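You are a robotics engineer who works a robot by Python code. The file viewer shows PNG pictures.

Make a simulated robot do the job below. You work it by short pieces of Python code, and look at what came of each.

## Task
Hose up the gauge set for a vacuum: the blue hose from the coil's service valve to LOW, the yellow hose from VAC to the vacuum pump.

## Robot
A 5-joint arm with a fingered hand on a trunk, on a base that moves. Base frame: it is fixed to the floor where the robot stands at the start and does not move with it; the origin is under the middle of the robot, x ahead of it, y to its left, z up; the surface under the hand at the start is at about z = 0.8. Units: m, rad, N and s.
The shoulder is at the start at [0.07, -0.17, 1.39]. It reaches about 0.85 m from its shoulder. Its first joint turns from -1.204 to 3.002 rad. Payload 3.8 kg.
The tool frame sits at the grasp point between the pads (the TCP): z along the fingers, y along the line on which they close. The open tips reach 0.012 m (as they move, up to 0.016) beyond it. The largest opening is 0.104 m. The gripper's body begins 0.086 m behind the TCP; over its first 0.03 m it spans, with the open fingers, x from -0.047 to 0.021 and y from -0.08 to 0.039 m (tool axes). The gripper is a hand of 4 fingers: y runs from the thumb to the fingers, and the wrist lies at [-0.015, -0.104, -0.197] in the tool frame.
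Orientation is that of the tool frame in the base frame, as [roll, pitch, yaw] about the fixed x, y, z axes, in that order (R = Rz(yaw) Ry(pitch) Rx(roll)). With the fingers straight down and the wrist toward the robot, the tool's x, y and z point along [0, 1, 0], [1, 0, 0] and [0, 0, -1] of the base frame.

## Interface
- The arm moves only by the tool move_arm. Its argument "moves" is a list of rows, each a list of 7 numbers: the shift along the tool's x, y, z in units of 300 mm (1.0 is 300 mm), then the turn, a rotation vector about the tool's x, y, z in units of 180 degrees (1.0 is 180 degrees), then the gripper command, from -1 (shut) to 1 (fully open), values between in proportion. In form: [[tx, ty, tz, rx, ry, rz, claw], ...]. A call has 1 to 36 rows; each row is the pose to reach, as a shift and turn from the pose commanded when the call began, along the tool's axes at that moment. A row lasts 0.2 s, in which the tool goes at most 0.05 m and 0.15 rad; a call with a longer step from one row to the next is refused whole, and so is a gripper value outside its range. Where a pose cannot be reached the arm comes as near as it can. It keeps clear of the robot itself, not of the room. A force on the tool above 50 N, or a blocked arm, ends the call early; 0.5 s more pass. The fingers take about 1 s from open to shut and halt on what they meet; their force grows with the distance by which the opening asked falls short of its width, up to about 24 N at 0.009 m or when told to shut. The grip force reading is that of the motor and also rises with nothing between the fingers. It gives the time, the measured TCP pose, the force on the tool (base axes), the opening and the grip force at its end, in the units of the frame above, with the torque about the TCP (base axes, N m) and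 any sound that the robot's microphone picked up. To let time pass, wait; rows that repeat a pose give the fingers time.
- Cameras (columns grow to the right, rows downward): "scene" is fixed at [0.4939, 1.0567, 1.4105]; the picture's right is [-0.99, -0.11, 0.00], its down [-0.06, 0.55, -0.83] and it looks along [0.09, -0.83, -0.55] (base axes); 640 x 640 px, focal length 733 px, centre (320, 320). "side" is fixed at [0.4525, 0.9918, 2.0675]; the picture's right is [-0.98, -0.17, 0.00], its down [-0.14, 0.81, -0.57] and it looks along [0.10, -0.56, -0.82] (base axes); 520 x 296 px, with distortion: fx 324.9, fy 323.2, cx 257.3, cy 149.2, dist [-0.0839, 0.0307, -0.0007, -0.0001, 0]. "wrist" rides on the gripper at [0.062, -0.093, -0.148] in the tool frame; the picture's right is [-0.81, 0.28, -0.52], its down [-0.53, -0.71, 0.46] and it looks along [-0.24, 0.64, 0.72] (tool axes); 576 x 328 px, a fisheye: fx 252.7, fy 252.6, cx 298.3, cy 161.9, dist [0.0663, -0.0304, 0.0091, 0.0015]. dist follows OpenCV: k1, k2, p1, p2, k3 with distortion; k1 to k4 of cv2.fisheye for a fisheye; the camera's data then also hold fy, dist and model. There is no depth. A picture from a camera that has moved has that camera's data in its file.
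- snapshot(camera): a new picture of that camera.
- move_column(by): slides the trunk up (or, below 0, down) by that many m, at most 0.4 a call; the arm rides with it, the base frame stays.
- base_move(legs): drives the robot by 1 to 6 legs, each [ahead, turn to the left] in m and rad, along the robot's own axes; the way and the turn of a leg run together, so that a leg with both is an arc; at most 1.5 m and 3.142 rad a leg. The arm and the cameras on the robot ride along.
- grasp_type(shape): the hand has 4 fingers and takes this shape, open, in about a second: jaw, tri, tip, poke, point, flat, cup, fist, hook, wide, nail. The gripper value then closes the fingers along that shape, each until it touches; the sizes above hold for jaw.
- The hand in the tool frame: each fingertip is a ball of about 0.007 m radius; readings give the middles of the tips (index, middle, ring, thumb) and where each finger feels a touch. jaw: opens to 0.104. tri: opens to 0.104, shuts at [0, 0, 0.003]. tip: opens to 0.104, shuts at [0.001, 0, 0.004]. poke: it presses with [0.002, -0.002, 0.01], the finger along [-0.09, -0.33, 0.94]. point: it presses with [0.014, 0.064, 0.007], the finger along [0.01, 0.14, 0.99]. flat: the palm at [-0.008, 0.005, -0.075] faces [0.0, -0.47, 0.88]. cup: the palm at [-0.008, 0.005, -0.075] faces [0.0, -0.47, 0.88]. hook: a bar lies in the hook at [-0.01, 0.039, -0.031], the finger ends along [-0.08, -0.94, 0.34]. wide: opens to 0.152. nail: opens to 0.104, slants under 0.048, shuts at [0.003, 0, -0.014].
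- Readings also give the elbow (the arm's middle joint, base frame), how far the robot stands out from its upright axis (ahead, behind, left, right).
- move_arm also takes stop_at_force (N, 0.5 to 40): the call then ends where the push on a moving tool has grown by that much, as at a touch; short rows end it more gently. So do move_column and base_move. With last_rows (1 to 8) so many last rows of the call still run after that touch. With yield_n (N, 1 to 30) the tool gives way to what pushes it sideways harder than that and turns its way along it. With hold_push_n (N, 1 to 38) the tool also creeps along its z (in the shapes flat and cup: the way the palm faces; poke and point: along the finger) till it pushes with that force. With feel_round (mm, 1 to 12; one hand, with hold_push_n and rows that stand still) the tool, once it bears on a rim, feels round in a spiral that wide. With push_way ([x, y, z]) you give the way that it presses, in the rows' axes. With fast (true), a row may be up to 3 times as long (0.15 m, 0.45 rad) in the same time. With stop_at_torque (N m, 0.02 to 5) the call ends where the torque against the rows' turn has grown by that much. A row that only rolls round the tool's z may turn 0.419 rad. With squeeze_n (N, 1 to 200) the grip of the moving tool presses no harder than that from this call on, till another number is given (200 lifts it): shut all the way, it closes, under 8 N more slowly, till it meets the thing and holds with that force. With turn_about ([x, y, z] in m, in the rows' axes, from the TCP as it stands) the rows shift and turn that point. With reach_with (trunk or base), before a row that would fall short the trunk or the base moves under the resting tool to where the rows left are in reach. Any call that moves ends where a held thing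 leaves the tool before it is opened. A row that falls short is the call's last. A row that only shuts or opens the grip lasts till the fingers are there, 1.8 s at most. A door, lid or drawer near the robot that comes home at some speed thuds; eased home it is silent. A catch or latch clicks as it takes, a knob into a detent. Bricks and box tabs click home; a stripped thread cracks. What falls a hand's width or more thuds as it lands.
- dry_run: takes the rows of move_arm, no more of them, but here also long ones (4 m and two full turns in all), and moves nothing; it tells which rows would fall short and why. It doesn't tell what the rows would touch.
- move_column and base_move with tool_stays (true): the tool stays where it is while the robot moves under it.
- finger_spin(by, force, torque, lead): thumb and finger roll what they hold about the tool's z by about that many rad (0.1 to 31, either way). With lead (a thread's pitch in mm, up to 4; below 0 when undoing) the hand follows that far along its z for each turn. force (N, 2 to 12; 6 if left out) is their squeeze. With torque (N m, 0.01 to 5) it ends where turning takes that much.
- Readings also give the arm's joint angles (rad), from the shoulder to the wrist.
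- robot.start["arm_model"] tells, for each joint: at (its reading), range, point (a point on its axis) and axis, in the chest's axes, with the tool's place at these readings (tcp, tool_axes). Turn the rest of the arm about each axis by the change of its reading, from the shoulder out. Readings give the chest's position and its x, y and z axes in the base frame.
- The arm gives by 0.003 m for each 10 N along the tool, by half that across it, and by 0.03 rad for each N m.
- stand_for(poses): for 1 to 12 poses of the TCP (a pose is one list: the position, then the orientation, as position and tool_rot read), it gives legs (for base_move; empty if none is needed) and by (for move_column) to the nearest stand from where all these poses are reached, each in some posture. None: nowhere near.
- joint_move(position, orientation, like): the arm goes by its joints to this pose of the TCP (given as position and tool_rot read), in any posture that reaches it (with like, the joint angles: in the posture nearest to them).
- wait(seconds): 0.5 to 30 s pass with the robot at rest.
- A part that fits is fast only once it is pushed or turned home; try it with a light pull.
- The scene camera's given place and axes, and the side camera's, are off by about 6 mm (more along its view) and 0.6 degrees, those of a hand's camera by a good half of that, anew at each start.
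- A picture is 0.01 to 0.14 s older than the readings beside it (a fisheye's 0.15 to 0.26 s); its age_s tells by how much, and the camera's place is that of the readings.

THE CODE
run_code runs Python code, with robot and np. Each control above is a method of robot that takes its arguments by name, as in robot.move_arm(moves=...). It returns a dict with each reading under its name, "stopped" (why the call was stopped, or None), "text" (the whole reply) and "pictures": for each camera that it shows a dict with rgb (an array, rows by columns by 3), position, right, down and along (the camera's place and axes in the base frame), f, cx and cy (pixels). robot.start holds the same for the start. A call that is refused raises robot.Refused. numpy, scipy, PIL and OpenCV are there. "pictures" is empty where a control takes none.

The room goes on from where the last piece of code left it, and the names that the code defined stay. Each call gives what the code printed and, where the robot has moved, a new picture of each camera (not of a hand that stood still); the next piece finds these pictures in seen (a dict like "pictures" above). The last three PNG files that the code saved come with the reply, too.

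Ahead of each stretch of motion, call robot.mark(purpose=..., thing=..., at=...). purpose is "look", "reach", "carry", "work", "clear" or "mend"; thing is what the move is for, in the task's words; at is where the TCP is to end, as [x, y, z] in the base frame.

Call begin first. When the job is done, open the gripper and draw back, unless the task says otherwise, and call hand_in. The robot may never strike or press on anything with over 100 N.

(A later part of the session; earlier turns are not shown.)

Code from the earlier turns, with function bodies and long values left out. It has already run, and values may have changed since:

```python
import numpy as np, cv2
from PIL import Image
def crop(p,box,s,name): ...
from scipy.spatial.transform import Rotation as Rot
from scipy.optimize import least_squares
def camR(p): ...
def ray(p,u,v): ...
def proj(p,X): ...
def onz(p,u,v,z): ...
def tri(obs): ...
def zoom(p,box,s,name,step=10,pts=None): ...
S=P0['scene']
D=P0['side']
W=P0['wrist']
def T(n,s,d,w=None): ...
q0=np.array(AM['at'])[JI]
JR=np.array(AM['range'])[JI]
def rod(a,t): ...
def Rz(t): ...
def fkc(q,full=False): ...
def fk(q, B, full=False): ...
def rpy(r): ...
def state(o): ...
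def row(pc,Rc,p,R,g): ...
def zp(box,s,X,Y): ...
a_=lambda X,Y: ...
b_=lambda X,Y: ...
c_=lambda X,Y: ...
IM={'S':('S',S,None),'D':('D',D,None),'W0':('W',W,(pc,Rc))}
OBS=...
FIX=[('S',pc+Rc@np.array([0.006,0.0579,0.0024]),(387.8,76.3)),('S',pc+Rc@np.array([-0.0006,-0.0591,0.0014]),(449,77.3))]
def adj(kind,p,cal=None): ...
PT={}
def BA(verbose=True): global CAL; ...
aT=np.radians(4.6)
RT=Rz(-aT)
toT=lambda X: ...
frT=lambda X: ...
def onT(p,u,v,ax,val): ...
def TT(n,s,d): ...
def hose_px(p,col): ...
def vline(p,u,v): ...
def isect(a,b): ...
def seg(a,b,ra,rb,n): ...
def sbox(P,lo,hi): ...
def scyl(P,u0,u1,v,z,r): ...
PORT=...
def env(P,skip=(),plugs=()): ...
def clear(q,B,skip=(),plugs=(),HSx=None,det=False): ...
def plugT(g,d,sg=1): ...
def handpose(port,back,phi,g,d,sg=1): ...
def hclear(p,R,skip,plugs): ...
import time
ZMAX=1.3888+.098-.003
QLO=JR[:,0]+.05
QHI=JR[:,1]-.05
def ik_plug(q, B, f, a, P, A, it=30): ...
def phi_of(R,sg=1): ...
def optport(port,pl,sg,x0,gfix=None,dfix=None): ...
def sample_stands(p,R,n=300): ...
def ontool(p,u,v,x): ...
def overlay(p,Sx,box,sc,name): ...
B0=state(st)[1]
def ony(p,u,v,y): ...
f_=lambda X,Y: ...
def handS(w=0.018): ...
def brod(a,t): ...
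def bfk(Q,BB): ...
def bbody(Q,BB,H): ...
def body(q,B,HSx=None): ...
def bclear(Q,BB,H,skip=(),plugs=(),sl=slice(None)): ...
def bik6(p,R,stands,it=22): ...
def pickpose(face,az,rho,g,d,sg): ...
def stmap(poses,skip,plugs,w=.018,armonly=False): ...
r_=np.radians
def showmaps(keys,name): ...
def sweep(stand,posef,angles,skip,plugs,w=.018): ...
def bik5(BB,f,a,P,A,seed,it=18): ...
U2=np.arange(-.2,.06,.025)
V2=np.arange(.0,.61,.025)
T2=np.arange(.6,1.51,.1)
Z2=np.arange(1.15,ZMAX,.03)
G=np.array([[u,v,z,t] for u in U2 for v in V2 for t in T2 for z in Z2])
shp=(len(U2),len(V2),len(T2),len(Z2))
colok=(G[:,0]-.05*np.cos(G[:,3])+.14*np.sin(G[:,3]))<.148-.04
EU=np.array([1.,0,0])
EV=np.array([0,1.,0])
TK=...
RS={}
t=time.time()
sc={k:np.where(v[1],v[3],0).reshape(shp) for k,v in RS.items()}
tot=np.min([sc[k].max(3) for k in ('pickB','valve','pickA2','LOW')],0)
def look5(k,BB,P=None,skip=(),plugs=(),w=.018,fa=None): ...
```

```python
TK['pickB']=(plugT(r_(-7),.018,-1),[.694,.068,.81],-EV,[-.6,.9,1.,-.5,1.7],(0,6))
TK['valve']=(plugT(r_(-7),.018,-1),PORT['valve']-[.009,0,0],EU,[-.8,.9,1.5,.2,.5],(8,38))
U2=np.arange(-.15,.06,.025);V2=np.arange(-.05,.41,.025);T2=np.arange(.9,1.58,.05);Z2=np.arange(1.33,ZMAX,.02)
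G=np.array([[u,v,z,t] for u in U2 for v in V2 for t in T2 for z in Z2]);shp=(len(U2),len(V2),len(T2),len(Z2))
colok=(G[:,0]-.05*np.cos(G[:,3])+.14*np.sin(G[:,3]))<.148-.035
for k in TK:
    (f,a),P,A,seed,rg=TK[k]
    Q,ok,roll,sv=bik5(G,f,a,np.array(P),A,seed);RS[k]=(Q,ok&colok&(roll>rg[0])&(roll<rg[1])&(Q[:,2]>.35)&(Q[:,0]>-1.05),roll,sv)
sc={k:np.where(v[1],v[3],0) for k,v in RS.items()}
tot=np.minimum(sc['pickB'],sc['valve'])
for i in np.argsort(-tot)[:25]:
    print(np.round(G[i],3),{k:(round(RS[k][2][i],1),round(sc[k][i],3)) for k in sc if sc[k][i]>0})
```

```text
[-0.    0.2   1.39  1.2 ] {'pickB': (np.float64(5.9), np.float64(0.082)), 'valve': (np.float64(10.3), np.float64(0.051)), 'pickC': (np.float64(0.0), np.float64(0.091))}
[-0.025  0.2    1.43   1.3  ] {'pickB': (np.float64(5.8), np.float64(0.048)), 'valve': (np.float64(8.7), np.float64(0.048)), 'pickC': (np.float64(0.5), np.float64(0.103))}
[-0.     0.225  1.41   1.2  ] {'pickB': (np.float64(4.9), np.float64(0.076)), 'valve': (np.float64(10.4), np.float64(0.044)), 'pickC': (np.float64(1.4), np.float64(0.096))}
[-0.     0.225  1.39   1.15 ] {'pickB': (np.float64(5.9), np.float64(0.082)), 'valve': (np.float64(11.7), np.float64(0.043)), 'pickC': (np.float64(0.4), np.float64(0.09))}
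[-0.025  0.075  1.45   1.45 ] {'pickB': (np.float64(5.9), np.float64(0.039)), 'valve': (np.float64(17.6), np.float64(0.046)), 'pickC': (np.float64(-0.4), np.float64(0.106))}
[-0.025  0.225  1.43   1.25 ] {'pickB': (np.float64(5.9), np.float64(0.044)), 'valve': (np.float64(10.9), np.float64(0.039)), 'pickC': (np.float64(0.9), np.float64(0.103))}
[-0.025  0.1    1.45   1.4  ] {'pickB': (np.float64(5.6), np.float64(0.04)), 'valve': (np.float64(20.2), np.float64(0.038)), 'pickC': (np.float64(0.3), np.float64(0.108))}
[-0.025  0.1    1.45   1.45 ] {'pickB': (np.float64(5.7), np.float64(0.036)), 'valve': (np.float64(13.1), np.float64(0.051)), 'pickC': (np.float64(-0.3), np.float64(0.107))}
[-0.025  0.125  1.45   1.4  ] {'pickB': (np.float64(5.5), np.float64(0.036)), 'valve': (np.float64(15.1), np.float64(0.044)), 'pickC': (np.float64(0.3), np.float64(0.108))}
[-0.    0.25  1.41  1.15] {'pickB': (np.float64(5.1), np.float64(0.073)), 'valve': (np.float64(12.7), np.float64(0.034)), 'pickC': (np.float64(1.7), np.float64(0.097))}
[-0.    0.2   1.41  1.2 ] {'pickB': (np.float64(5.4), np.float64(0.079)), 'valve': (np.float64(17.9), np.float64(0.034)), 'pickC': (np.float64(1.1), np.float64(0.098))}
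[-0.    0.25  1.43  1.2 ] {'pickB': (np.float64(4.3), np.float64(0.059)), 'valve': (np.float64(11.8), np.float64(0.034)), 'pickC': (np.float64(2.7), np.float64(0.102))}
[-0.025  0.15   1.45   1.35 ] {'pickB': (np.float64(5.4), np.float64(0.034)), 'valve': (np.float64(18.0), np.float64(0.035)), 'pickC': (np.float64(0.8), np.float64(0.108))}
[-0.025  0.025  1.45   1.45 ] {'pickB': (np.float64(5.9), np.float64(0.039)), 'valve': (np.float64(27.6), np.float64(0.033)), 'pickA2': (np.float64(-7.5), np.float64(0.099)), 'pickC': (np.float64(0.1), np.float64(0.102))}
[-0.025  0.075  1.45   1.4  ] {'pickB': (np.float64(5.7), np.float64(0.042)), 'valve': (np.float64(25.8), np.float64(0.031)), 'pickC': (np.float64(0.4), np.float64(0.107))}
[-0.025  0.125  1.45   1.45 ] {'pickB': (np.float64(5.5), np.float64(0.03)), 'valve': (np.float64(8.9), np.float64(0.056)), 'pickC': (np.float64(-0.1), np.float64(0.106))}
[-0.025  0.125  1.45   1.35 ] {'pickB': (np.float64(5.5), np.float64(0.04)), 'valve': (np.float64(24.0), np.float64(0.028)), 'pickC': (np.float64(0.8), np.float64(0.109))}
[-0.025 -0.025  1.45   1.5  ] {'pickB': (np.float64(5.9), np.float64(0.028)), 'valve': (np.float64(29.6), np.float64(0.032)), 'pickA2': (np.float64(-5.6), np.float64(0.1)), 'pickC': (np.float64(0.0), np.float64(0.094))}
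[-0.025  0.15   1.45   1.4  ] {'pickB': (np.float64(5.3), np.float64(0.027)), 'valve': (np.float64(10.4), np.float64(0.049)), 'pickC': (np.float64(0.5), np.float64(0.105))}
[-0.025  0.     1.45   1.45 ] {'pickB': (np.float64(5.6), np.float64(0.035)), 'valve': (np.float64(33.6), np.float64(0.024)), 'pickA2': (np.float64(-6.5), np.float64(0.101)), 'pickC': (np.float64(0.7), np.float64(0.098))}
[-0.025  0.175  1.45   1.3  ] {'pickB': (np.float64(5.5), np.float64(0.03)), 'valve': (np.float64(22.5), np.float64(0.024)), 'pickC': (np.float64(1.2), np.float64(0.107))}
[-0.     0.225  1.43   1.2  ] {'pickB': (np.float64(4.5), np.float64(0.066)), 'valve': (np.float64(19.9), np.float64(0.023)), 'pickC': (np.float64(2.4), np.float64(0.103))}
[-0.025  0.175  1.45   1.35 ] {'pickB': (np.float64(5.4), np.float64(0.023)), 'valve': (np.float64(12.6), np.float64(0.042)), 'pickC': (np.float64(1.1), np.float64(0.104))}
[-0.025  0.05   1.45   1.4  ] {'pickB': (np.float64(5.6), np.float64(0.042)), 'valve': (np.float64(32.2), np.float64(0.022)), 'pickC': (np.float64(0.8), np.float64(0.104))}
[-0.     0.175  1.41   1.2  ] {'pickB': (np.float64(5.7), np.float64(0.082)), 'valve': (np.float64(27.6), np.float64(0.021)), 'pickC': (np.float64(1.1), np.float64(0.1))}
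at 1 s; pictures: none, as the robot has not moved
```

```python
def BT(B): return np.r_[toT(B[:3]),B[3]+aT]
def drive(Bs,legs,n=15):
    Bs=np.array(Bs,float);out=[]
    for L,t in legs:
        for i in range(n):
            Bs=Bs+[L/n*np.cos(Bs[3]+t/n/2),L/n*np.sin(Bs[3]+t/n/2),0,t/n];out.append(Bs)
    return np.array(out)
Bs=BT(B0)
sol=least_squares(lambda x:(drive(Bs,[[x[0],x[1]],[x[2],0]])[-1]-[-.008,.205,Bs[2],1.21]),[-.13,1.1,.3]);legs=[[float(sol.x[0]),float(sol.x[1])],[float(sol.x[2]),0.]]
path=drive(Bs,legs);print(legs,path[-1])
cl=[clear(q0,b,(),(),handS(.102),True)[0] for b in path];print(min(cl),cl[0],cl[-1])
assert min(cl)[0]>0.015
robot.mark(purpose='reach',thing='blue hose',at=list(map(float,frT([.694,.086,.812]))))
o=robot.base_move(legs=legs);print(o['text'])
LAST=o
```

```text
[[-0.1580171649113096, 1.1297148544082611], [0.31500854986462895, 0.0]] [-0.008   0.205   1.3888  1.21  ]
(0.0271, 'g1', 0) (0.0504, 'wall2', 59) (0.0321, 'g2', 0)
t: 6.0
position: [0.5615, 0.4607, 1.0298]
tool_rot: [3.141, -0.002, 2.709]
force: [-0.2, -0.1, 0.4]
moment: [0.01, -0.02, 0.0]
gripper_width: 0.102
gripper_force: 0.1
shape: tri
fingertips: [[0.0095, 0.0582, 0.0029], [-0.009, 0.059, 0.0032], [-0.0253, -0.0071, -0.0557], [0.0003, -0.06, 0.0015]]
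joint angles: [-0.925, 2.08, 0.0, 1.899, 0.0, -0.328, 2.082]
elbow: [0.5221, 0.2087, 1.4641]
trunk travel left (down, up): [-0.842, 0.098]
robot x, y, heading: [0.0038, 0.2055, 1.142]
stands out: [0.542, 0.272, 0.309, 0.54]
chest position: [0.0078, 0.2031, 1.3896]
chest axes: [[0.4202, 0.9074, 0.0016], [-0.9074, 0.4202, 0.0001], [-0.0005, -0.0015, 1.0]]
at 6 s; pictures: scene, wrist, side
```

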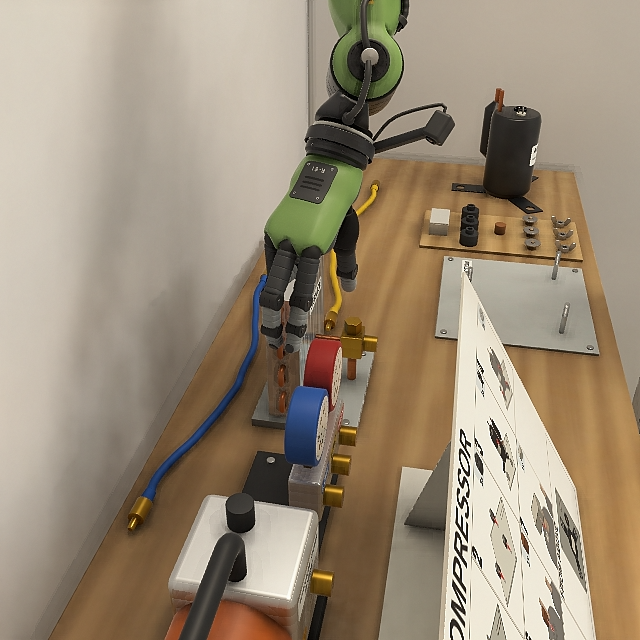

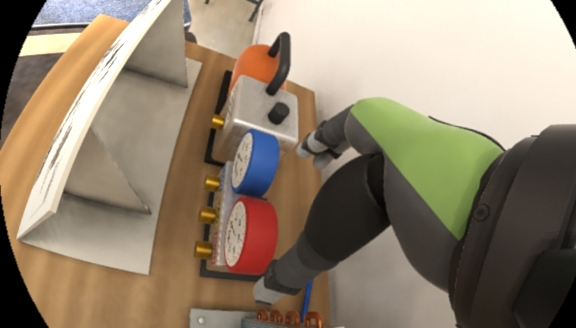

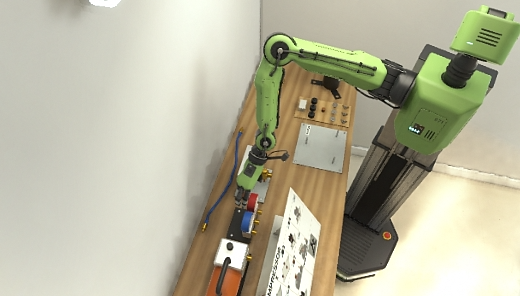

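```python
P1=dict(seen);q1_,B1,pc1,Rc1=state(LAST)
zoom(P1['wrist'],(170,90,300,328),6,'a.png')
Sx=body(q1_,B1,handS(.102))[0]
overlay(adj('S',P1['scene']),Sx[:62],(240,0,470,370),3,'b.png')
zoom(P1['wrist'],(0,0,220,290),4,'c.png',step=20)
print(fk(q1_,B1)[0]-pc1)
```

```text
[ 0.0013  0.0001 -0.0018]
at 6 s; pictures: a.png, b.png, c.png
```

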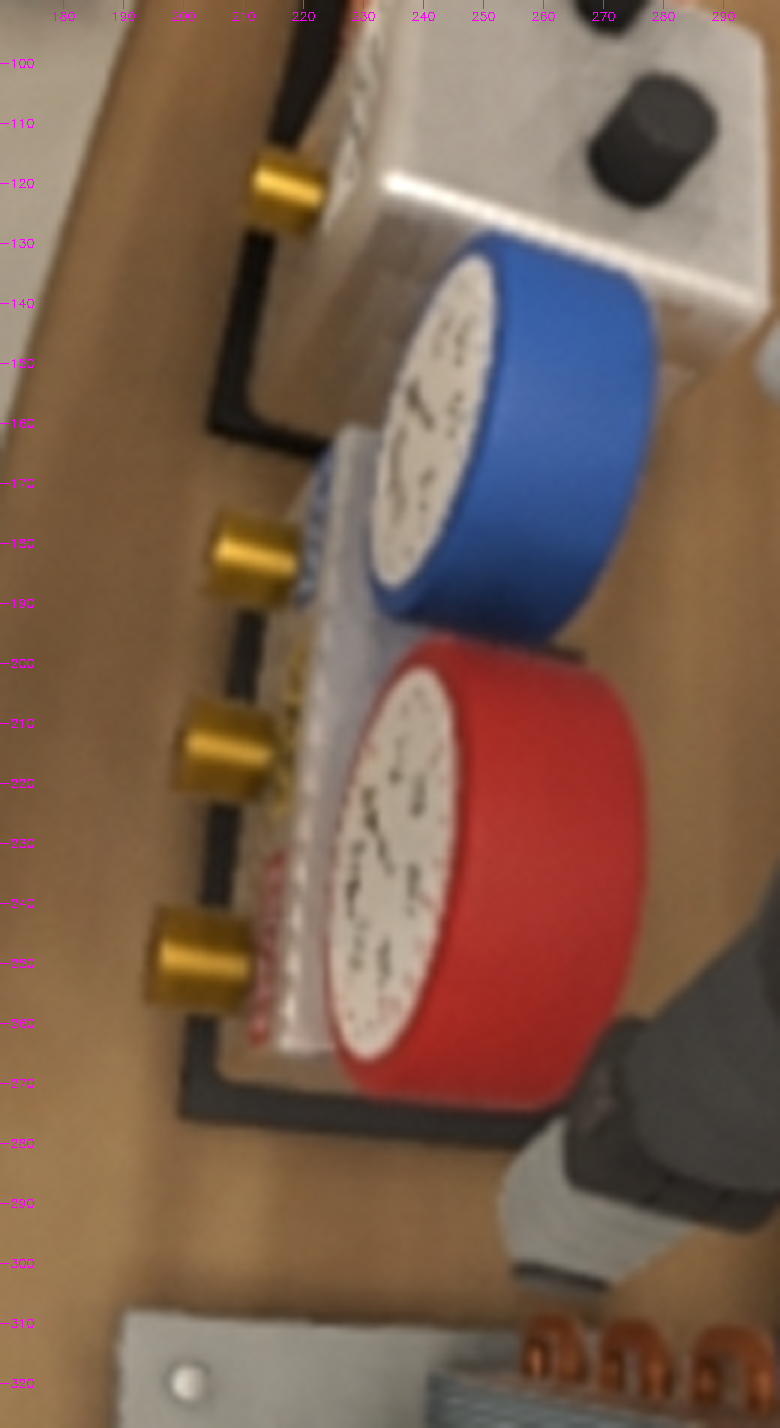

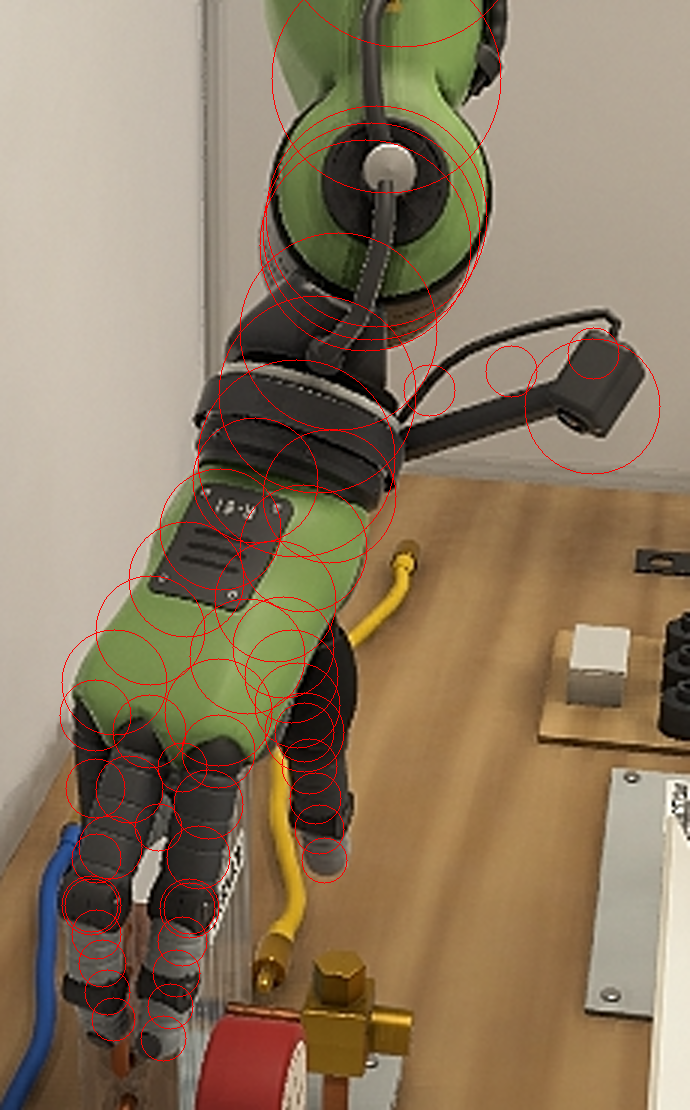

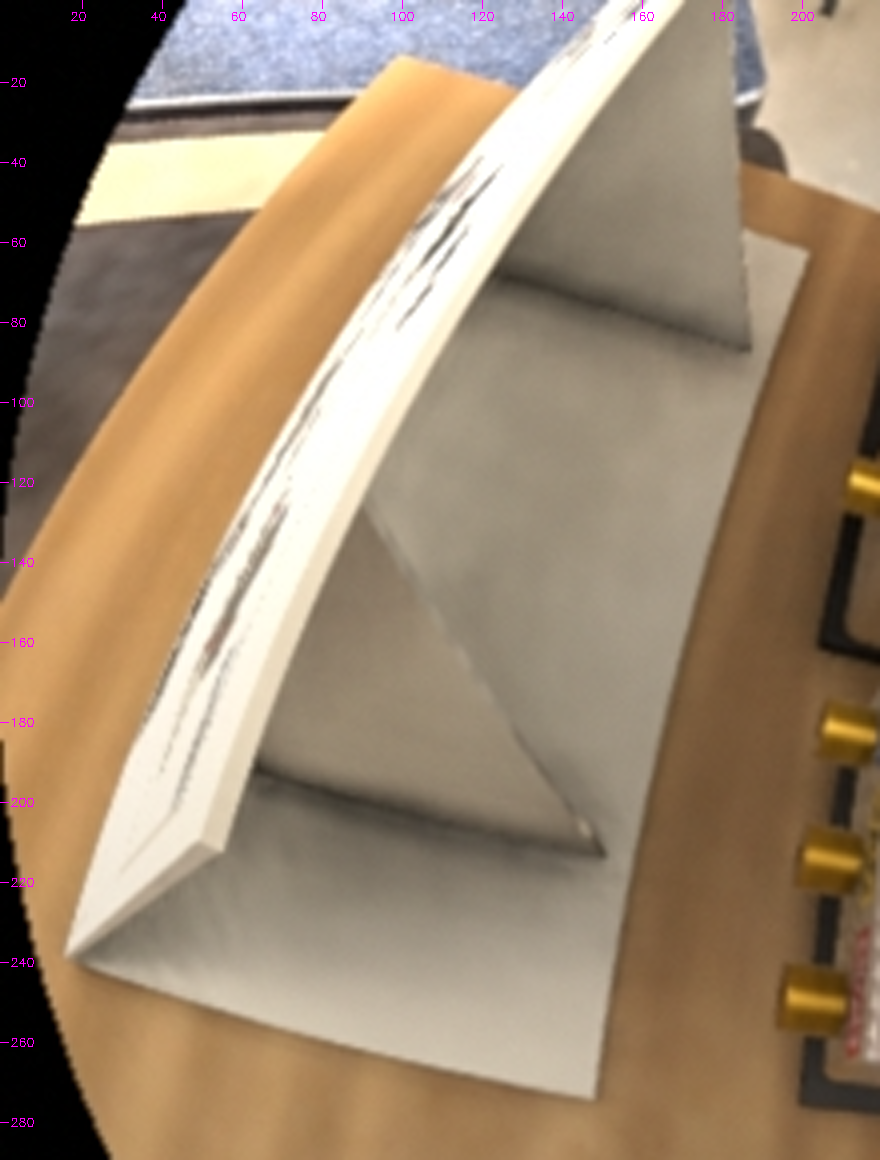

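```python
IM['W1']=('W',P1['wrist'],None)
for n,uv in {'pump':(211.3,120.3),'LOW':(204.7,181.5),'VAC':(199.3,213.5),'HIGH':(194.5,248.3),'knob':(281,109),'btop':(50,209.5),'blow':(15.5,238),'bfoot':(148,274),'gus':(150.5,213)}.items(): OBS[n]['W1']=uv
OBS['cs']={'S':(345.7,421.3),'W1':(200.7,319.8),'D':(260.7,198.3)}
ft=np.array(LAST['fingertips'])
FIX+= [('S',pc1+Rc1@ft[0],(294.0,346.0)),('S',pc1+Rc1@ft[3],(347.7,285.5))]
BA()
for n in ['valve','HIGH','VAC','LOW','pump','btop','blow','bfoot','gus','blueBtip','knob','pl1','tc2','c2']: print(n,toT(PT[n]))
Sc=adj('S',S);Dc=adj('D',D);Wc=adj('W',W)
print('blue B',[onT(Wc,*x,2,.81) for x in [(109.5,40.2),(106.8,38.6),(100,33.5),(95,29.5)]])
print('blue B scene',[onT(Sc,*x,2,.81) for x in [(269.5,271.5),(266,277),(264,281)]])
W1c=adj('W',P1['wrist']);print('gusset',onT(W1c,91,125,1,toT(PT['gus'])[1]),'top back',onT(W1c,55,212,1,.473))
zoom(P1['scene'],(255,290,375,365),9,'a.png',pts=proj(Sc,pc1+ft@Rc1.T))
```

```text
{'S': array([ 0.0006, -0.0032,  0.0064,  0.0016, -0.0037, -0.0051]), 'D': array([ 0.0064, -0.0056, -0.0022,  0.0029,  0.0018,  0.0016]), 'W': array([ 0.0029, -0.0006,  0.0037, -0.0033, -0.0002, -0.0014])} 17.72019201900048
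{('g1', 'D'): [0.2, -1.2], ('fix', 'S', (347.7, 285.5)): [1.3, -0.5]}
valve [0.4823 0.3225 0.8714]
HIGH [0.482  0.4992 0.8716]
VAC [0.4819 0.5427 0.8716]
LOW [0.4822 0.5871 0.8712]
pump [0.4743 0.6876 0.8715]
btop [0.3905 0.4645 1.0671]
blow [0.2389 0.4659 0.8076]
bfoot [0.4316 0.4657 0.8038]
gus [0.4214 0.55   0.8045]
blueBtip [0.6914 0.0569 0.8127]
knob [0.5534 0.6823 0.9481]
pl1 [ 0.4116 -0.0553  0.8054]
tc2 [ 0.152  -0.5091  0.8015]
c2 [0.562  0.4163 0.9822]
blue B [array([0.6943, 0.0597, 0.81  ]), array([0.6932, 0.0677, 0.81  ]), array([0.6927, 0.0914, 0.81  ]), array([0.6927, 0.1102, 0.81  ])]
blue B scene [array([0.691 , 0.0655, 0.81  ]), array([0.6921, 0.0842, 0.81  ]), array([0.692 , 0.0974, 0.81  ])]
gusset [0.3643 0.55   0.9945] top back [0.3748 0.473  1.0226]
at 6 s; pictures: a.png
```

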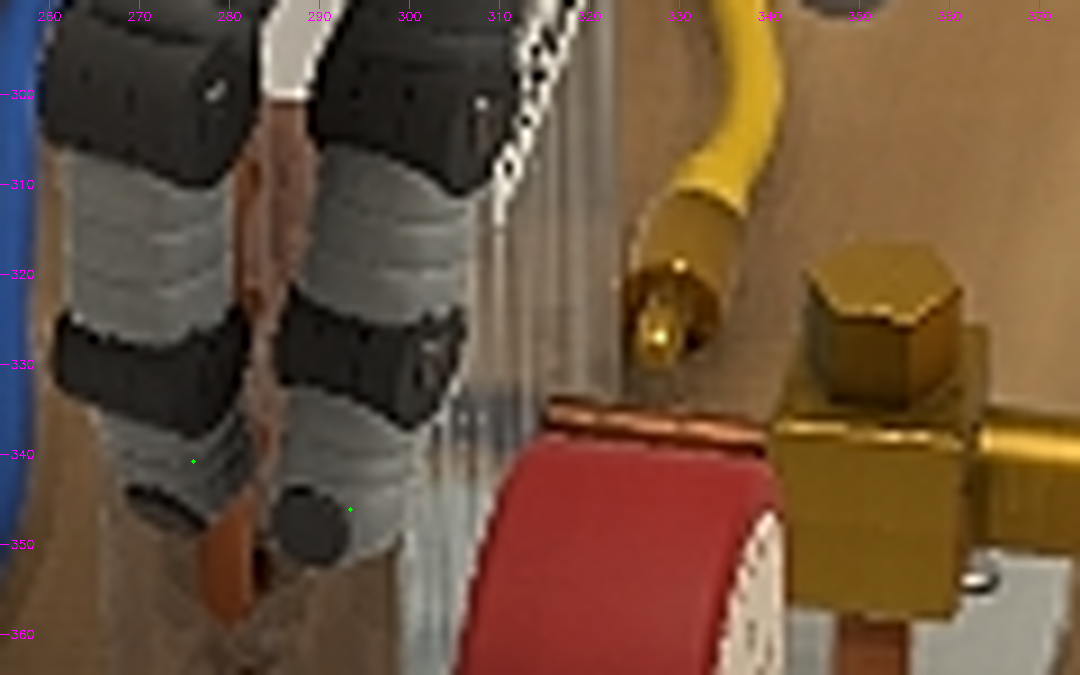

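```python
_env0=env
PORTm={k:v.copy() for k,v in PORT.items()}
def env(P,skip=(),plugs=()): return _env0(P+[0,.0055,0],skip,plugs)
PP={n:toT(PT[n]) for n in PORT}
def now(o=None):
    o=o or LAST;q,B,p,R=state(o);return q,BT(B),toT(p),RT.T@R
def gval(w): return float(np.clip(2*w/.102-1,-1,1))
def fko(q):
    # tool pose in T frame, tied to the last reading
    qn,Bn,pn,Rn=now();pf,Rf=fk(qn,Bn);p,R=fk(q,Bn);Rd=Rn@Rf.T
    return pn+Rd@(p-pf),Rd@R
def ikT(q,f,a,P,A):
    qn,Bn,pn,Rn=now();pf,Rf=fk(qn,Bn);Rd=Rn@Rf.T
    A=np.array(A,float);A/=np.linalg.norm(A)
    q,e=ik_plug(q,Bn,f,a,pf+Rd.T@(np.array(P)-pn),Rd.T@A,60)
    assert e<2e-4,('ik',e)
    assert (q>JR[:,0]+.01).all() and (q<JR[:,1]-.01).all(),('limits',q)
    return q
from scipy.interpolate import PchipInterpolator
def dense(qs,n=200):
    qs=np.array(qs);d=[0]
    for a,b in zip(qs[:-1],qs[1:]):
        pa,Ra=fko(a);pb,Rb=fko(b);d.append(d[-1]+max(np.linalg.norm(pa-pb),.33*Rot.from_matrix(Ra.T@Rb).magnitude(),1e-5))
    return PchipInterpolator(d,qs)(np.linspace(0,d[-1],n))
def timed(Qd,step=.035,rstep=.11,end=.35,minrows=2):
    T_=[fko(q) for q in Qd]
    c=np.r_[0,np.cumsum([max(np.linalg.norm(a[0]-b[0])/step,Rot.from_matrix(a[1].T@b[1]).magnitude()/rstep) for a,b in zip(T_[:-1],T_[1:])])]+np.arange(len(Qd))*1e-9
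    n=minrows
    while True:
        k=np.arange(n)+.5;w=np.minimum(1,np.minimum(end+k*.25,end+(n-k)*.2))
        if w.sum()>=c[-1]:break
        n+=1
    s=np.cumsum(w)/w.sum()*c[-1]
    return np.array([np.interp(s,c,Qd[:,j]) for j in range(5)]).T
def mkrows(Q,g):
    qn,Bn,pn,Rn=now();g=np.broadcast_to(g,len(Q))
    return [row(pn,Rn,*fko(q),float(gg)) for q,gg in zip(Q,g)]
def check(Q,w=.018,skip=(),plugs=(),every=None):
    Bn=now()[1];w=np.broadcast_to(w,len(Q));cl=[clear(q,Bn,skip,plugs,handS(ww),True)[0] for q,ww in zip(Q,w)]
    if every:
        for q,c in list(zip(Q,cl))[::every]: p,R=fko(q);print('   ',np.round(p,3),np.round(q,2),c)
    print('rows',len(Q),'min clear',min(cl),'at',int(np.argmin([c[0] for c in cl])),'end',cl[-1]);return min(cl)[0]
def report(o):
    q,B,p,R=now(o);print('stopped:',o['stopped'],'| TCP_T',p,'F_T',toT(o['force']),'M_T',toT(o['moment']),'w',o['gripper_width'],'gf',o['gripper_force'])
    ex=[l for l in o['text'].split('\n') if l.split(':')[0] not in ('t','position','tool_rot','force','moment','gripper_width','gripper_force','shape','elbow','trunk travel left (down, up)','robot x, y, heading','stands out','chest position','chest axes')]
    print('\n'.join(ex))
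def go(Q,g,**kw):
    global LAST
    rows=mkrows(Q,g);want=fko(Q[-1])
    d=robot.dry_run(moves=rows)['text']
    assert d.startswith('every row'),d
    LAST=robot.move_arm(moves=rows,**kw);report(LAST)
    print('err mm',(now()[2]-want[0])*1e3,'rot deg',np.degrees(Rot.from_matrix(now()[3]@want[1].T).as_rotvec()));return LAST
qn,Bn,pn,Rn=now();print(Bn,pn)
fB,aB=plugT(r_(-7),.018,-1);faceB=np.array([.6925,.065,.811])
qg=ikT([-.7,.9,1.1,-.6,1.8],fB,aB,faceB,-EV);print(qg,fko(qg),clear(qg,Bn,('table',),(),handS(.034),True))
qpre=ikT(qg,fB,aB,faceB+[-.008,0,.04],-EV);qv=ikT(qpre,fB,aB,faceB+[-.04,.03,.14],-EV)
Q=timed(dense([qn,qv,qpre]),step=.04);ws=np.interp(np.arange(len(Q)),[0,len(Q)*.6],[.102,.034])
check(Q,ws,every=1);print(robot.dry_run(moves=mkrows(Q,[gval(x) for x in ws]))['text'])
```

```text
[-0.0085  0.2031  1.3896  1.2174] [0.5227 0.5042 1.0298]
[-0.6698  0.9528  1.0665 -0.4703  1.7775] (array([0.6922, 0.0834, 0.814 ]), array([[ 0.0129,  0.9944,  0.1047],
       [ 0.9925, -0.    , -0.1219],
       [-0.1212,  0.1055, -0.987 ]])) [(0.0076, 'wall', 14), (0.0685, 'coil', 45), (0.1055, 'studs', 73), (0.1352, 'vbody', 45)]
Traceback (most recent call last):
  File "code26", line 58, in <module>
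    qpre=ikT(qg,fB,aB,faceB+[-.008,0,.04],-EV);qv=ikT(qpre,fB,aB,faceB+[-.04,.03,.14],-EV)
                                                  ~~~^^^^^^^^^^^^^^^^^^^^^^^^^^^^^^^^^^^^^
  File "code26", line 17, in ikT
    assert e<2e-4,('ik',e)
           ^^^^^^
AssertionError: ('ik', np.float64(0.07577481504200734))
at 6 s; pictures: none, as the robot has not moved
```

```python
def ikS(q,P,f=np.zeros(3),a=None,A=None,wa=.05,Rw=None,wr=.03,qref=None,wq=.01):
    qn,Bn,pn,Rn=now();pf,Rf=fk(qn,Bn);Rd=Rn@Rf.T;qref=np.array(q if qref is None else qref,float)
    def res(x):
        p,R=fk(x,Bn);p=pn+Rd@(p-pf);R=Rd@R;r=[p+R@f-P,wq*(x-qref)]
        if a is not None: r.append(wa*(R@a-A))
        if Rw is not None: r.append(wr*Rot.from_matrix(R@Rw.T).as_rotvec())
        return np.concatenate(r)
    return least_squares(res,np.clip(q,QLO+1e-6,QHI-1e-6),bounds=(QLO,QHI)).x
pg,Rg=fko(qg)
qpre=ikT(qg,fB,aB,faceB+[-.008,0,.03],-EV);print(qpre,fko(qpre))
qv=ikS(qpre,pg+[-.03,.03,.12],qref=.7*qpre+.3*qn);qv0=ikS(qn,np.array([.6,.3,1.04]),qref=.4*qpre+.6*qn)
Q=timed(dense([qn,qv0,qv,qpre]),step=.04);ws=np.interp(np.arange(len(Q)),[0,len(Q)*.6],[.102,.034])
check(Q,ws,every=1);print(robot.dry_run(moves=mkrows(Q,[gval(x) for x in ws]))['text'])
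```

```text
[-0.8588  1.0728  1.2469 -0.5497  1.9774] (array([0.6842, 0.0834, 0.844 ]), array([[ 0.0127,  0.9946,  0.1033],
       [ 0.9925,  0.    , -0.1219],
       [-0.1212,  0.1041, -0.9872]]))
    [0.526 0.501 1.029] [-0.93  2.06  1.93 -0.41  2.07] (0.0323, 'g2', 0)
    [0.533 0.494 1.029] [-0.93  2.04  1.97 -0.52  2.05] (0.0393, 'g2', 0)
    [0.542 0.483 1.03 ] [-0.93  2.01  2.02 -0.67  2.03] (0.0462, 'g1', 0)
    [0.553 0.47  1.033] [-0.93  1.97  2.06 -0.82  2.  ] (0.0425, 'coil', 18)
    [0.564 0.454 1.038] [-0.93  1.94  2.09 -0.96  1.98] (0.0386, 'coil', 18)
    [0.575 0.435 1.042] [-0.93  1.9   2.12 -1.1   1.95] (0.0379, 'coil', 18)
    [0.585 0.414 1.047] [-0.94  1.86  2.15 -1.22  1.93] (0.0403, 'coil', 18)
    [0.595 0.39  1.052] [-0.94  1.82  2.17 -1.35  1.91] (0.044, 'coil', 18)
    [0.602 0.363 1.054] [-0.95  1.77  2.18 -1.46  1.89] (0.0463, 'coil', 18)
    [0.605 0.33  1.052] [-0.96  1.71  2.19 -1.55  1.87] (0.0442, 'coil', 18)
    [0.599 0.296 1.036] [-0.98  1.63  2.19 -1.59  1.86] (0.0301, 'coil', 18)
    [0.604 0.266 1.014] [-1.01  1.56  2.13 -1.55  1.87] (0.0102, 'coil', 18)
    [0.616 0.236 0.993] [-1.03  1.52  2.05 -1.49  1.87] (0.0209, 'coil', 19)
    [0.63  0.205 0.975] [-1.06  1.48  1.97 -1.43  1.88] (0.0334, 'coil', 23)
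    [0.643 0.172 0.96 ] [-1.08  1.44  1.87 -1.35  1.88] (0.0445, 'coil', 33)
    [0.656 0.139 0.945] [-1.1   1.39  1.78 -1.27  1.89] (0.0489, 'coil', 45)
    [0.664 0.105 0.929] [-1.1   1.34  1.69 -1.18  1.9 ] (0.044, 'wall', 14)
    [0.673 0.08  0.908] [-1.07  1.27  1.57 -1.04  1.92] (0.0329, 'wall', 14)
    [0.679 0.071 0.889] [-1.02  1.21  1.47 -0.9   1.93] (0.025, 'wall', 14)
    [0.682 0.072 0.873] [-0.97  1.16  1.39 -0.78  1.95] (0.0199, 'wall', 14)
    [0.684 0.075 0.86 ] [-0.92  1.12  1.33 -0.68  1.96] (0.0171, 'wall', 14)
    [0.684 0.08  0.85 ] [-0.88  1.09  1.28 -0.6   1.97] (0.0159, 'wall', 14)
    [0.684 0.083 0.844] [-0.86  1.07  1.25 -0.55  1.98] (0.0156, 'wall', 14)
rows 23 min clear (0.0102, 'coil', 18) at 11 end (0.0156, 'wall', 14)
every row is in reach
fingertips at the last pose, as now bent (base frame): [[0.748, 0.033, 0.845], [0.747, 0.015, 0.847], [0.675, 0.012, 0.9], [0.63, 0.034, 0.835]]
at 6 s; pictures: scene, wrist, side
```

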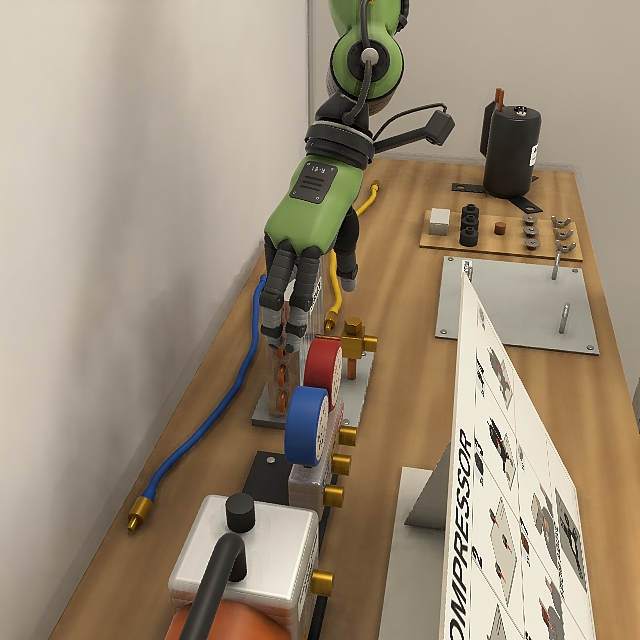

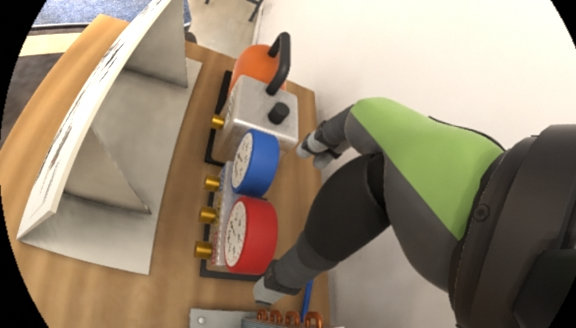

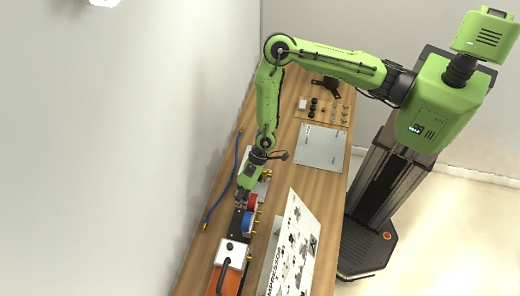

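```python
qv=ikS(qpre,pg+[-.03,.03,.13],qref=.7*qpre+.3*qn);qv0=ikS(qn,np.array([.6,.25,1.035]),qref=.45*qpre+.55*qn)
Q=timed(dense([qn,qv0,qv,qpre]),step=.04);ws=np.interp(np.arange(len(Q)),[0,len(Q)*.6],[.102,.034])
check(Q,ws)
f,a=plugT(r_(-15),.02,-1)
for z in (1.39,1.44,1.48):
  print('trunk',z)
  for az in (-110,-90,-70):
    for u in (.46,.52):
        out=[]
        for v in (-.2,-.15,-.1,-.05,0,.05,.1):
            Qx,ok,roll,sv=bik5(np.array([[Bn[0],Bn[1],z,Bn[3]]]),f,a,np.array([u,v,.811]),np.array([np.cos(r_(az)),np.sin(r_(az)),0]),[-.9,.9,1.2,-.2,1.8],30)
            out.append('%5.1f/%.2f'%(roll[0],sv[0]) if ok[0] else '    --    ')
        print('  az',az,'u',u,' '.join(out))
for s_ in (0,.05,.1,.15):
    look5('LOW',[[Bn[0]+s_*np.cos(Bn[3]),Bn[1]+s_*np.sin(Bn[3]),z,Bn[3]] for z in (1.15,1.2,1.25,1.3,1.35)],P=PP['LOW']-[.009,0,0],skip=('LOW',),plugs=('valve',))
```

```text
rows 23 min clear (0.0156, 'wall', 14) at 21 end (0.0156, 'wall', 14)
trunk 1.39
  az -110 u 0.46     --         --         --         --      -0.4/0.08   0.4/0.09   0.1/0.09
  az -110 u 0.52     --         --         --       3.4/0.08   4.9/0.08   5.4/0.09   4.8/0.09
  az -90 u 0.46     --         --         --         --         --      -8.8/0.08  -7.2/0.08
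  az -90 u 0.52     --         --         --         --         --      -4.1/0.08  -2.5/0.08
  az -70 u 0.46     --         --         --         --         --         --     -13.1/0.08
  az -70 u 0.52     --         --         --         --         --         --      -9.1/0.07
trunk 1.44
  az -110 u 0.46  -7.8/0.07  -7.0/0.08  -5.7/0.09  -4.4/0.09  -3.5/0.10  -3.3/0.10  -3.7/0.11
  az -110 u 0.52  -2.5/0.06  -1.8/0.08  -0.7/0.09   0.4/0.10   1.1/0.10   1.2/0.10   0.5/0.10
  az -90 u 0.46 -15.5/0.07 -15.4/0.08 -14.5/0.09 -13.1/0.10 -11.6/0.10 -10.4/0.10  -9.7/0.10
  az -90 u 0.52 -10.2/0.05 -10.6/0.07  -9.9/0.09  -8.7/0.10  -7.2/0.10  -6.0/0.10  -5.4/0.10
  az -70 u 0.46 -20.0/0.06 -20.5/0.08     --     -18.8/0.10 -17.1/0.10 -15.4/0.10 -14.0/0.10
  az -70 u 0.52 -13.5/0.02 -15.6/0.06 -15.6/0.08 -14.6/0.09 -13.0/0.10 -11.3/0.10  -9.8/0.10
trunk 1.48
  az -110 u 0.46  -7.3/0.05  -7.2/0.08  -6.6/0.09  -6.0/0.11  -5.7/0.11  -5.8/0.11  -6.4/0.11
  az -110 u 0.52     --      -2.6/0.06  -2.2/0.08  -1.7/0.09  -1.5/0.10  -1.8/0.10  -2.6/0.10
  az -90 u 0.46 -13.4/0.04 -14.1/0.07 -13.8/0.09 -13.1/0.10 -12.3/0.11 -11.7/0.11 -11.6/0.11
  az -90 u 0.52     --      -9.3/0.05  -9.4/0.07  -8.8/0.09  -8.1/0.10  -7.6/0.11  -7.5/0.11
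  az -70 u 0.46 -15.7/0.01 -18.2/0.06 -18.3/0.08 -17.6/0.09 -16.7/0.10 -15.7/0.11 -15.0/0.10
  az -70 u 0.52     --     -12.3/0.03 -13.5/0.06 -13.2/0.08 -12.4/0.09 -11.5/0.10 -10.7/0.11
   LOW [-0.009  0.203  1.15   1.217] [-0.27  0.9   2.13 -0.38  0.68] roll 42.7 sv 0.071 [(0.0193, 'g2', 29), (0.0205, 'pVAC', 30)]
   LOW [-0.009  0.203  1.2    1.217] [-0.28  0.74  1.99 -0.2   0.52] roll 44.9 sv 0.067 [(0.0192, 'pVAC', 30), (0.0193, 'g2', 29)]
   LOW [-0.009  0.203  1.25   1.217] [-0.27  0.59  1.79  0.04  0.4 ] roll 48.9 sv 0.047 [(0.0167, 'pVAC', 30), (0.0193, 'g2', 29)]
   LOW [-0.009  0.203  1.3    1.217] [-0.21  0.46  1.49  0.41  0.31] roll 57.1 sv 0.025 [(0.0042, 'pvalve', 51), (0.0118, 'pVAC', 30)]
   LOW [-0.009  0.203  1.35   1.217] --
   LOW [0.009 0.25  1.15  1.217] [-0.44  1.25  2.32 -0.62  0.95] roll 29.0 sv 0.037 [(0.0193, 'g2', 29), (0.0215, 'board', 45)]
   LOW [0.009 0.25  1.2   1.217] [-0.43  0.96  2.19 -0.47  0.68] roll 32.3 sv 0.063 [(0.0193, 'g2', 29), (0.0218, 'mani', 29)]
   LOW [0.009 0.25  1.25  1.217] [-0.42  0.76  2.03 -0.27  0.49] roll 35.7 sv 0.070 [(0.0193, 'g2', 29), (0.0218, 'mani', 30)]
   LOW [0.009 0.25  1.3   1.217] [-0.4   0.6   1.82  0.    0.36] roll 41.0 sv 0.046 [(0.0193, 'g2', 29), (0.0216, 'pVAC', 30)]
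   LOW [0.009 0.25  1.35  1.217] [-0.31  0.44  1.46  0.46  0.26] roll 52.0 sv 0.020 [(0.0148, 'pVAC', 30), (0.0186, 'pvalve', 51)]
   LOW [0.026 0.297 1.15  1.217] --
   LOW [0.026 0.297 1.2   1.217] [-0.59  1.27  2.36 -0.69  0.92] roll 19.4 sv 0.035 [(0.003, 'board', 45), (0.0194, 'g2', 29)]
   LOW [0.026 0.297 1.25  1.217] [-0.56  0.95  2.22 -0.52  0.62] roll 23.9 sv 0.062 [(0.0119, 'board', 45), (0.0193, 'g2', 29)]
   LOW [0.026 0.297 1.3   1.217] [-0.54  0.73  2.04 -0.29  0.43] roll 28.2 sv 0.067 [(0.0193, 'g2', 29), (0.0201, 'board', 45)]
   LOW [0.026 0.297 1.35  1.217] [-0.5   0.57  1.79  0.03  0.29] roll 35.2 sv 0.040 [(0.0193, 'g2', 29), (0.0218, 'mani', 30)]
   LOW [0.043 0.344 1.15  1.217] --
   LOW [0.043 0.344 1.2   1.217] --
   LOW [0.043 0.344 1.25  1.217] [-0.7   1.17  2.36 -0.72  0.78] roll 12.7 sv 0.041 [(-0.0114, 'board', 45), (0.02, 'mani', 29)]
   LOW [0.043 0.344 1.3   1.217] [-0.67  0.87  2.2  -0.51  0.51] roll 17.3 sv 0.066 [(-0.0015, 'board', 45), (0.0195, 'g2', 29)]
   LOW [0.043 0.344 1.35  1.217] [-0.63  0.67  1.99 -0.25  0.33] roll 22.6 sv 0.058 [(0.0095, 'board', 45), (0.0193, 'g2', 29)]
at 6 s; pictures: none, as the robot has not moved
```

```python
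robot.mark(purpose='reach',thing='blue hose',at=list(map(float,frT(pg))))
o=go(Q,[gval(x) for x in ws])
```

```text
stopped: None | TCP_T [0.6842 0.0836 0.8434] F_T [-1.2557 -0.6026  0.8   ] M_T [0.0183 0.0215 0.01  ] w 0.0344 gf 0.1
fingertips: [[0.0083, 0.0239, 0.0043], [-0.009, 0.0239, 0.0031], [-0.0261, -0.0067, -0.0563], [0.0, -0.0246, 0.0028]]
joint angles: [-0.862, 1.077, 0.0, 1.253, 0.0, -0.552, 1.981]
joints allow a turn about the tool's z of: [0.0, 0.0]
err mm [ 0.0062  0.2755 -0.5613] rot deg [ 0.0294  0.028  -0.1024]
at 11 s; pictures: scene, wrist, side
```

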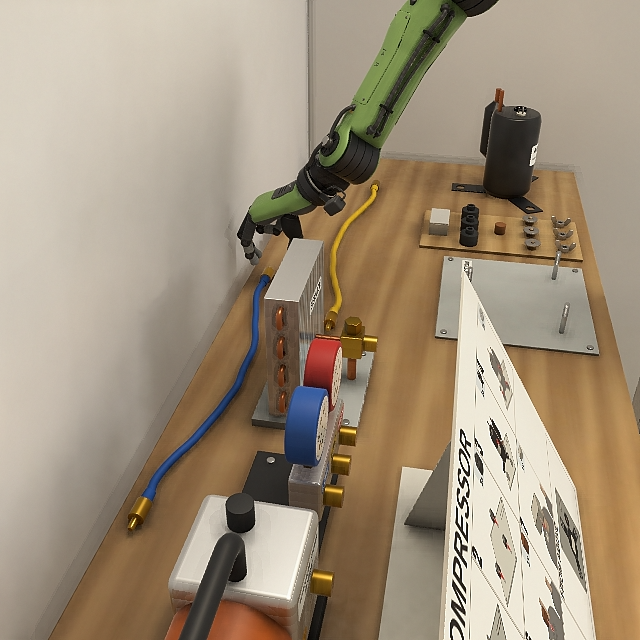

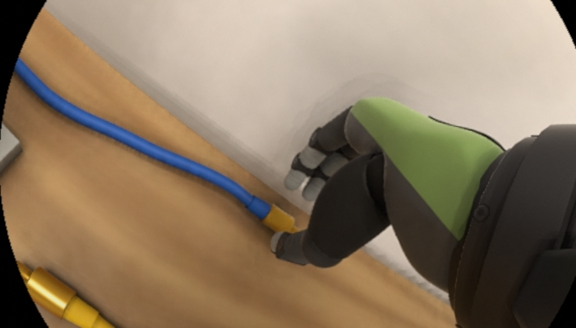

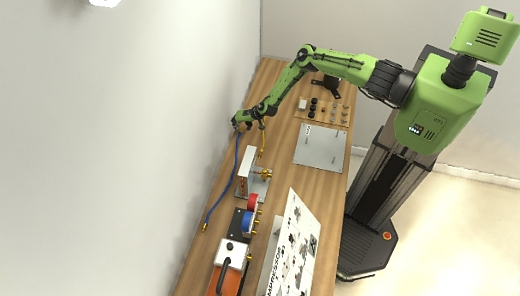

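```python
PL=[(.014,.003),(0,.003),(0,.009),(-.024,.009),(-.024,.0065),(-.040,.0065)]
def rings(face,A,prof=PL):
    A=np.array(A,float);A/=np.linalg.norm(A);e1=np.cross(A,[0,0,1.]);e1/=np.linalg.norm(e1);e2=np.cross(A,e1);t=np.linspace(0,2*np.pi,40)[:,None]
    return [frT(np.array(face)+A*s+r*(np.cos(t)*e1+np.sin(t)*e2)) for s,r in prof]
def draw(p,box,sc,name,curves=(),pts=(),step=10):
    zoom(p,box,sc,name,step);im=np.array(Image.open(name));x0,y0=box[:2]
    for c in curves:
        uv=(proj(p,c)-[x0,y0]+.5)*sc;cv2.polylines(im,[np.round(uv).astype(np.int32)],False,(0,255,0),1)
    for X in pts:
        uv=(proj(p,frT(X))-[x0,y0]+.5)*sc;cv2.circle(im,tuple(int(x) for x in uv),3,(255,0,0),-1)
    Image.fromarray(im).save(name)
def tips(o=None):
    o=o or LAST;q,B,p,R=now(o);return p+np.array(o['fingertips'])@R.T
P2=dict(seen);W2=adj('W',P2['wrist'])
draw(W2,(220,150,340,270),9,'a.png',rings([.6925,.065,.81],-EV),tips())
draw(W2,(0,240,130,328),9,'b.png',rings([.566,.199,.81],EV))
```

```text
at 11 s; pictures: a.png, b.png
```

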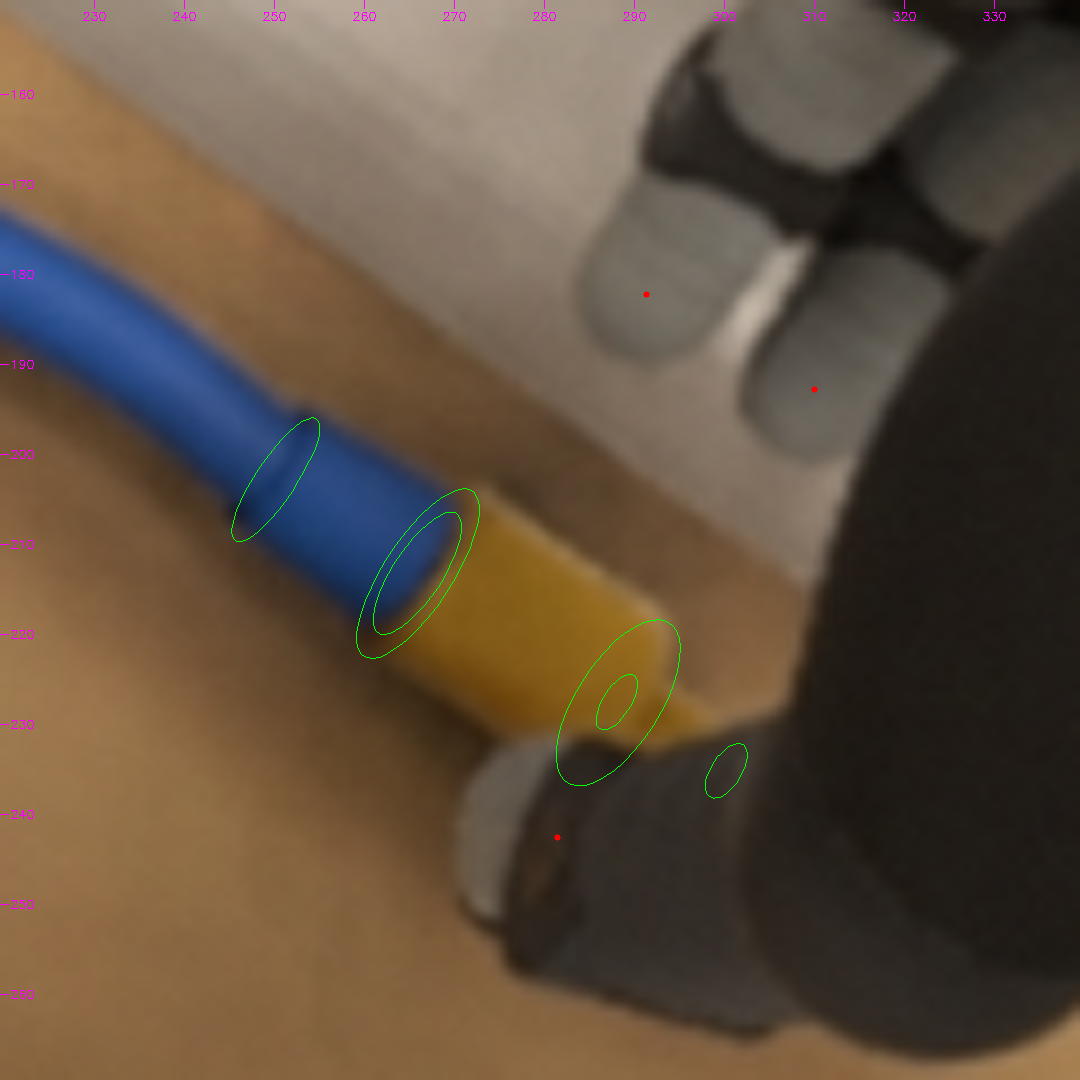

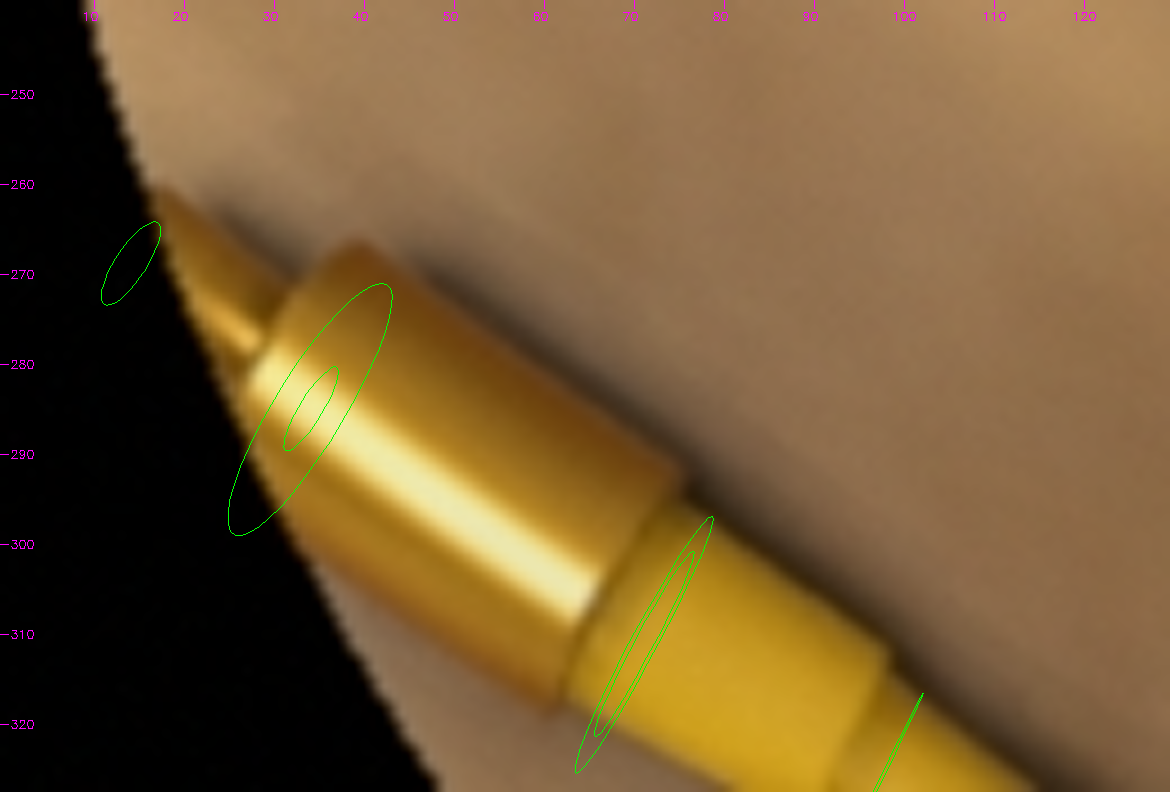

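```python
PL=[(.014,.003),(0,.003),(0,.009),(-.024,.009),(-.024,.0078),(-.040,.0068)]
qn,Bn,pn,Rn=now()
fB,aB=plugT(r_(-7),.017,-1);faceB=np.array([.6925,.066,.8105])
qm=ikT(qn,fB,aB,faceB+[-.002,0,.018],-EV);qg=ikT(qm,fB,aB,faceB,-EV)
Q=timed(dense([qn,qm,qg]),step=.008,minrows=4);check(Q,.034,skip=('table',));print(fko(qg)[0])
o=go(Q,gval(.034),stop_at_force=3)
print(tips())
```

```text
rows 6 min clear (0.0087, 'wall', 14) at 4 end (0.0087, 'wall', 14)
[0.6922 0.0834 0.8135]
stopped: stopped in row 6: the force on the tool changed by as much as was asked; the commanded pose now lies on the row's line, as far along as the tool got | TCP_T [0.6918 0.0836 0.8156] F_T [-0.5625  0.7573  0.6   ] M_T [0.0068 0.0407 0.02  ] w 0.0348 gf 0.0
fingertips: [[0.0083, 0.0239, 0.0043], [-0.009, 0.0239, 0.0031], [-0.0261, -0.0067, -0.0563], [0.0, -0.0246, 0.0028]]
touch: [-, -, -, [0.003, -0.0283, 0.0118]]
joint angles: [-0.682, 0.962, 0.0, 1.08, 0.0, -0.473, 1.789]
joints allow a turn about the tool's z of: [0.0, 0.0]
stopped in row 6: the force on the tool changed by as much as was asked; the commanded pose now lies on the row's line, as far along as the tool got
err mm [-0.3605  0.1874  2.1387] rot deg [-0.1453 -0.1614  0.1548]
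[[0.7161 0.0913 0.8129]
 [0.7158 0.0743 0.8162]
 [0.6789 0.0646 0.8736]
 [0.6677 0.0831 0.8102]]
at 13 s; pictures: scene, wrist, side
```

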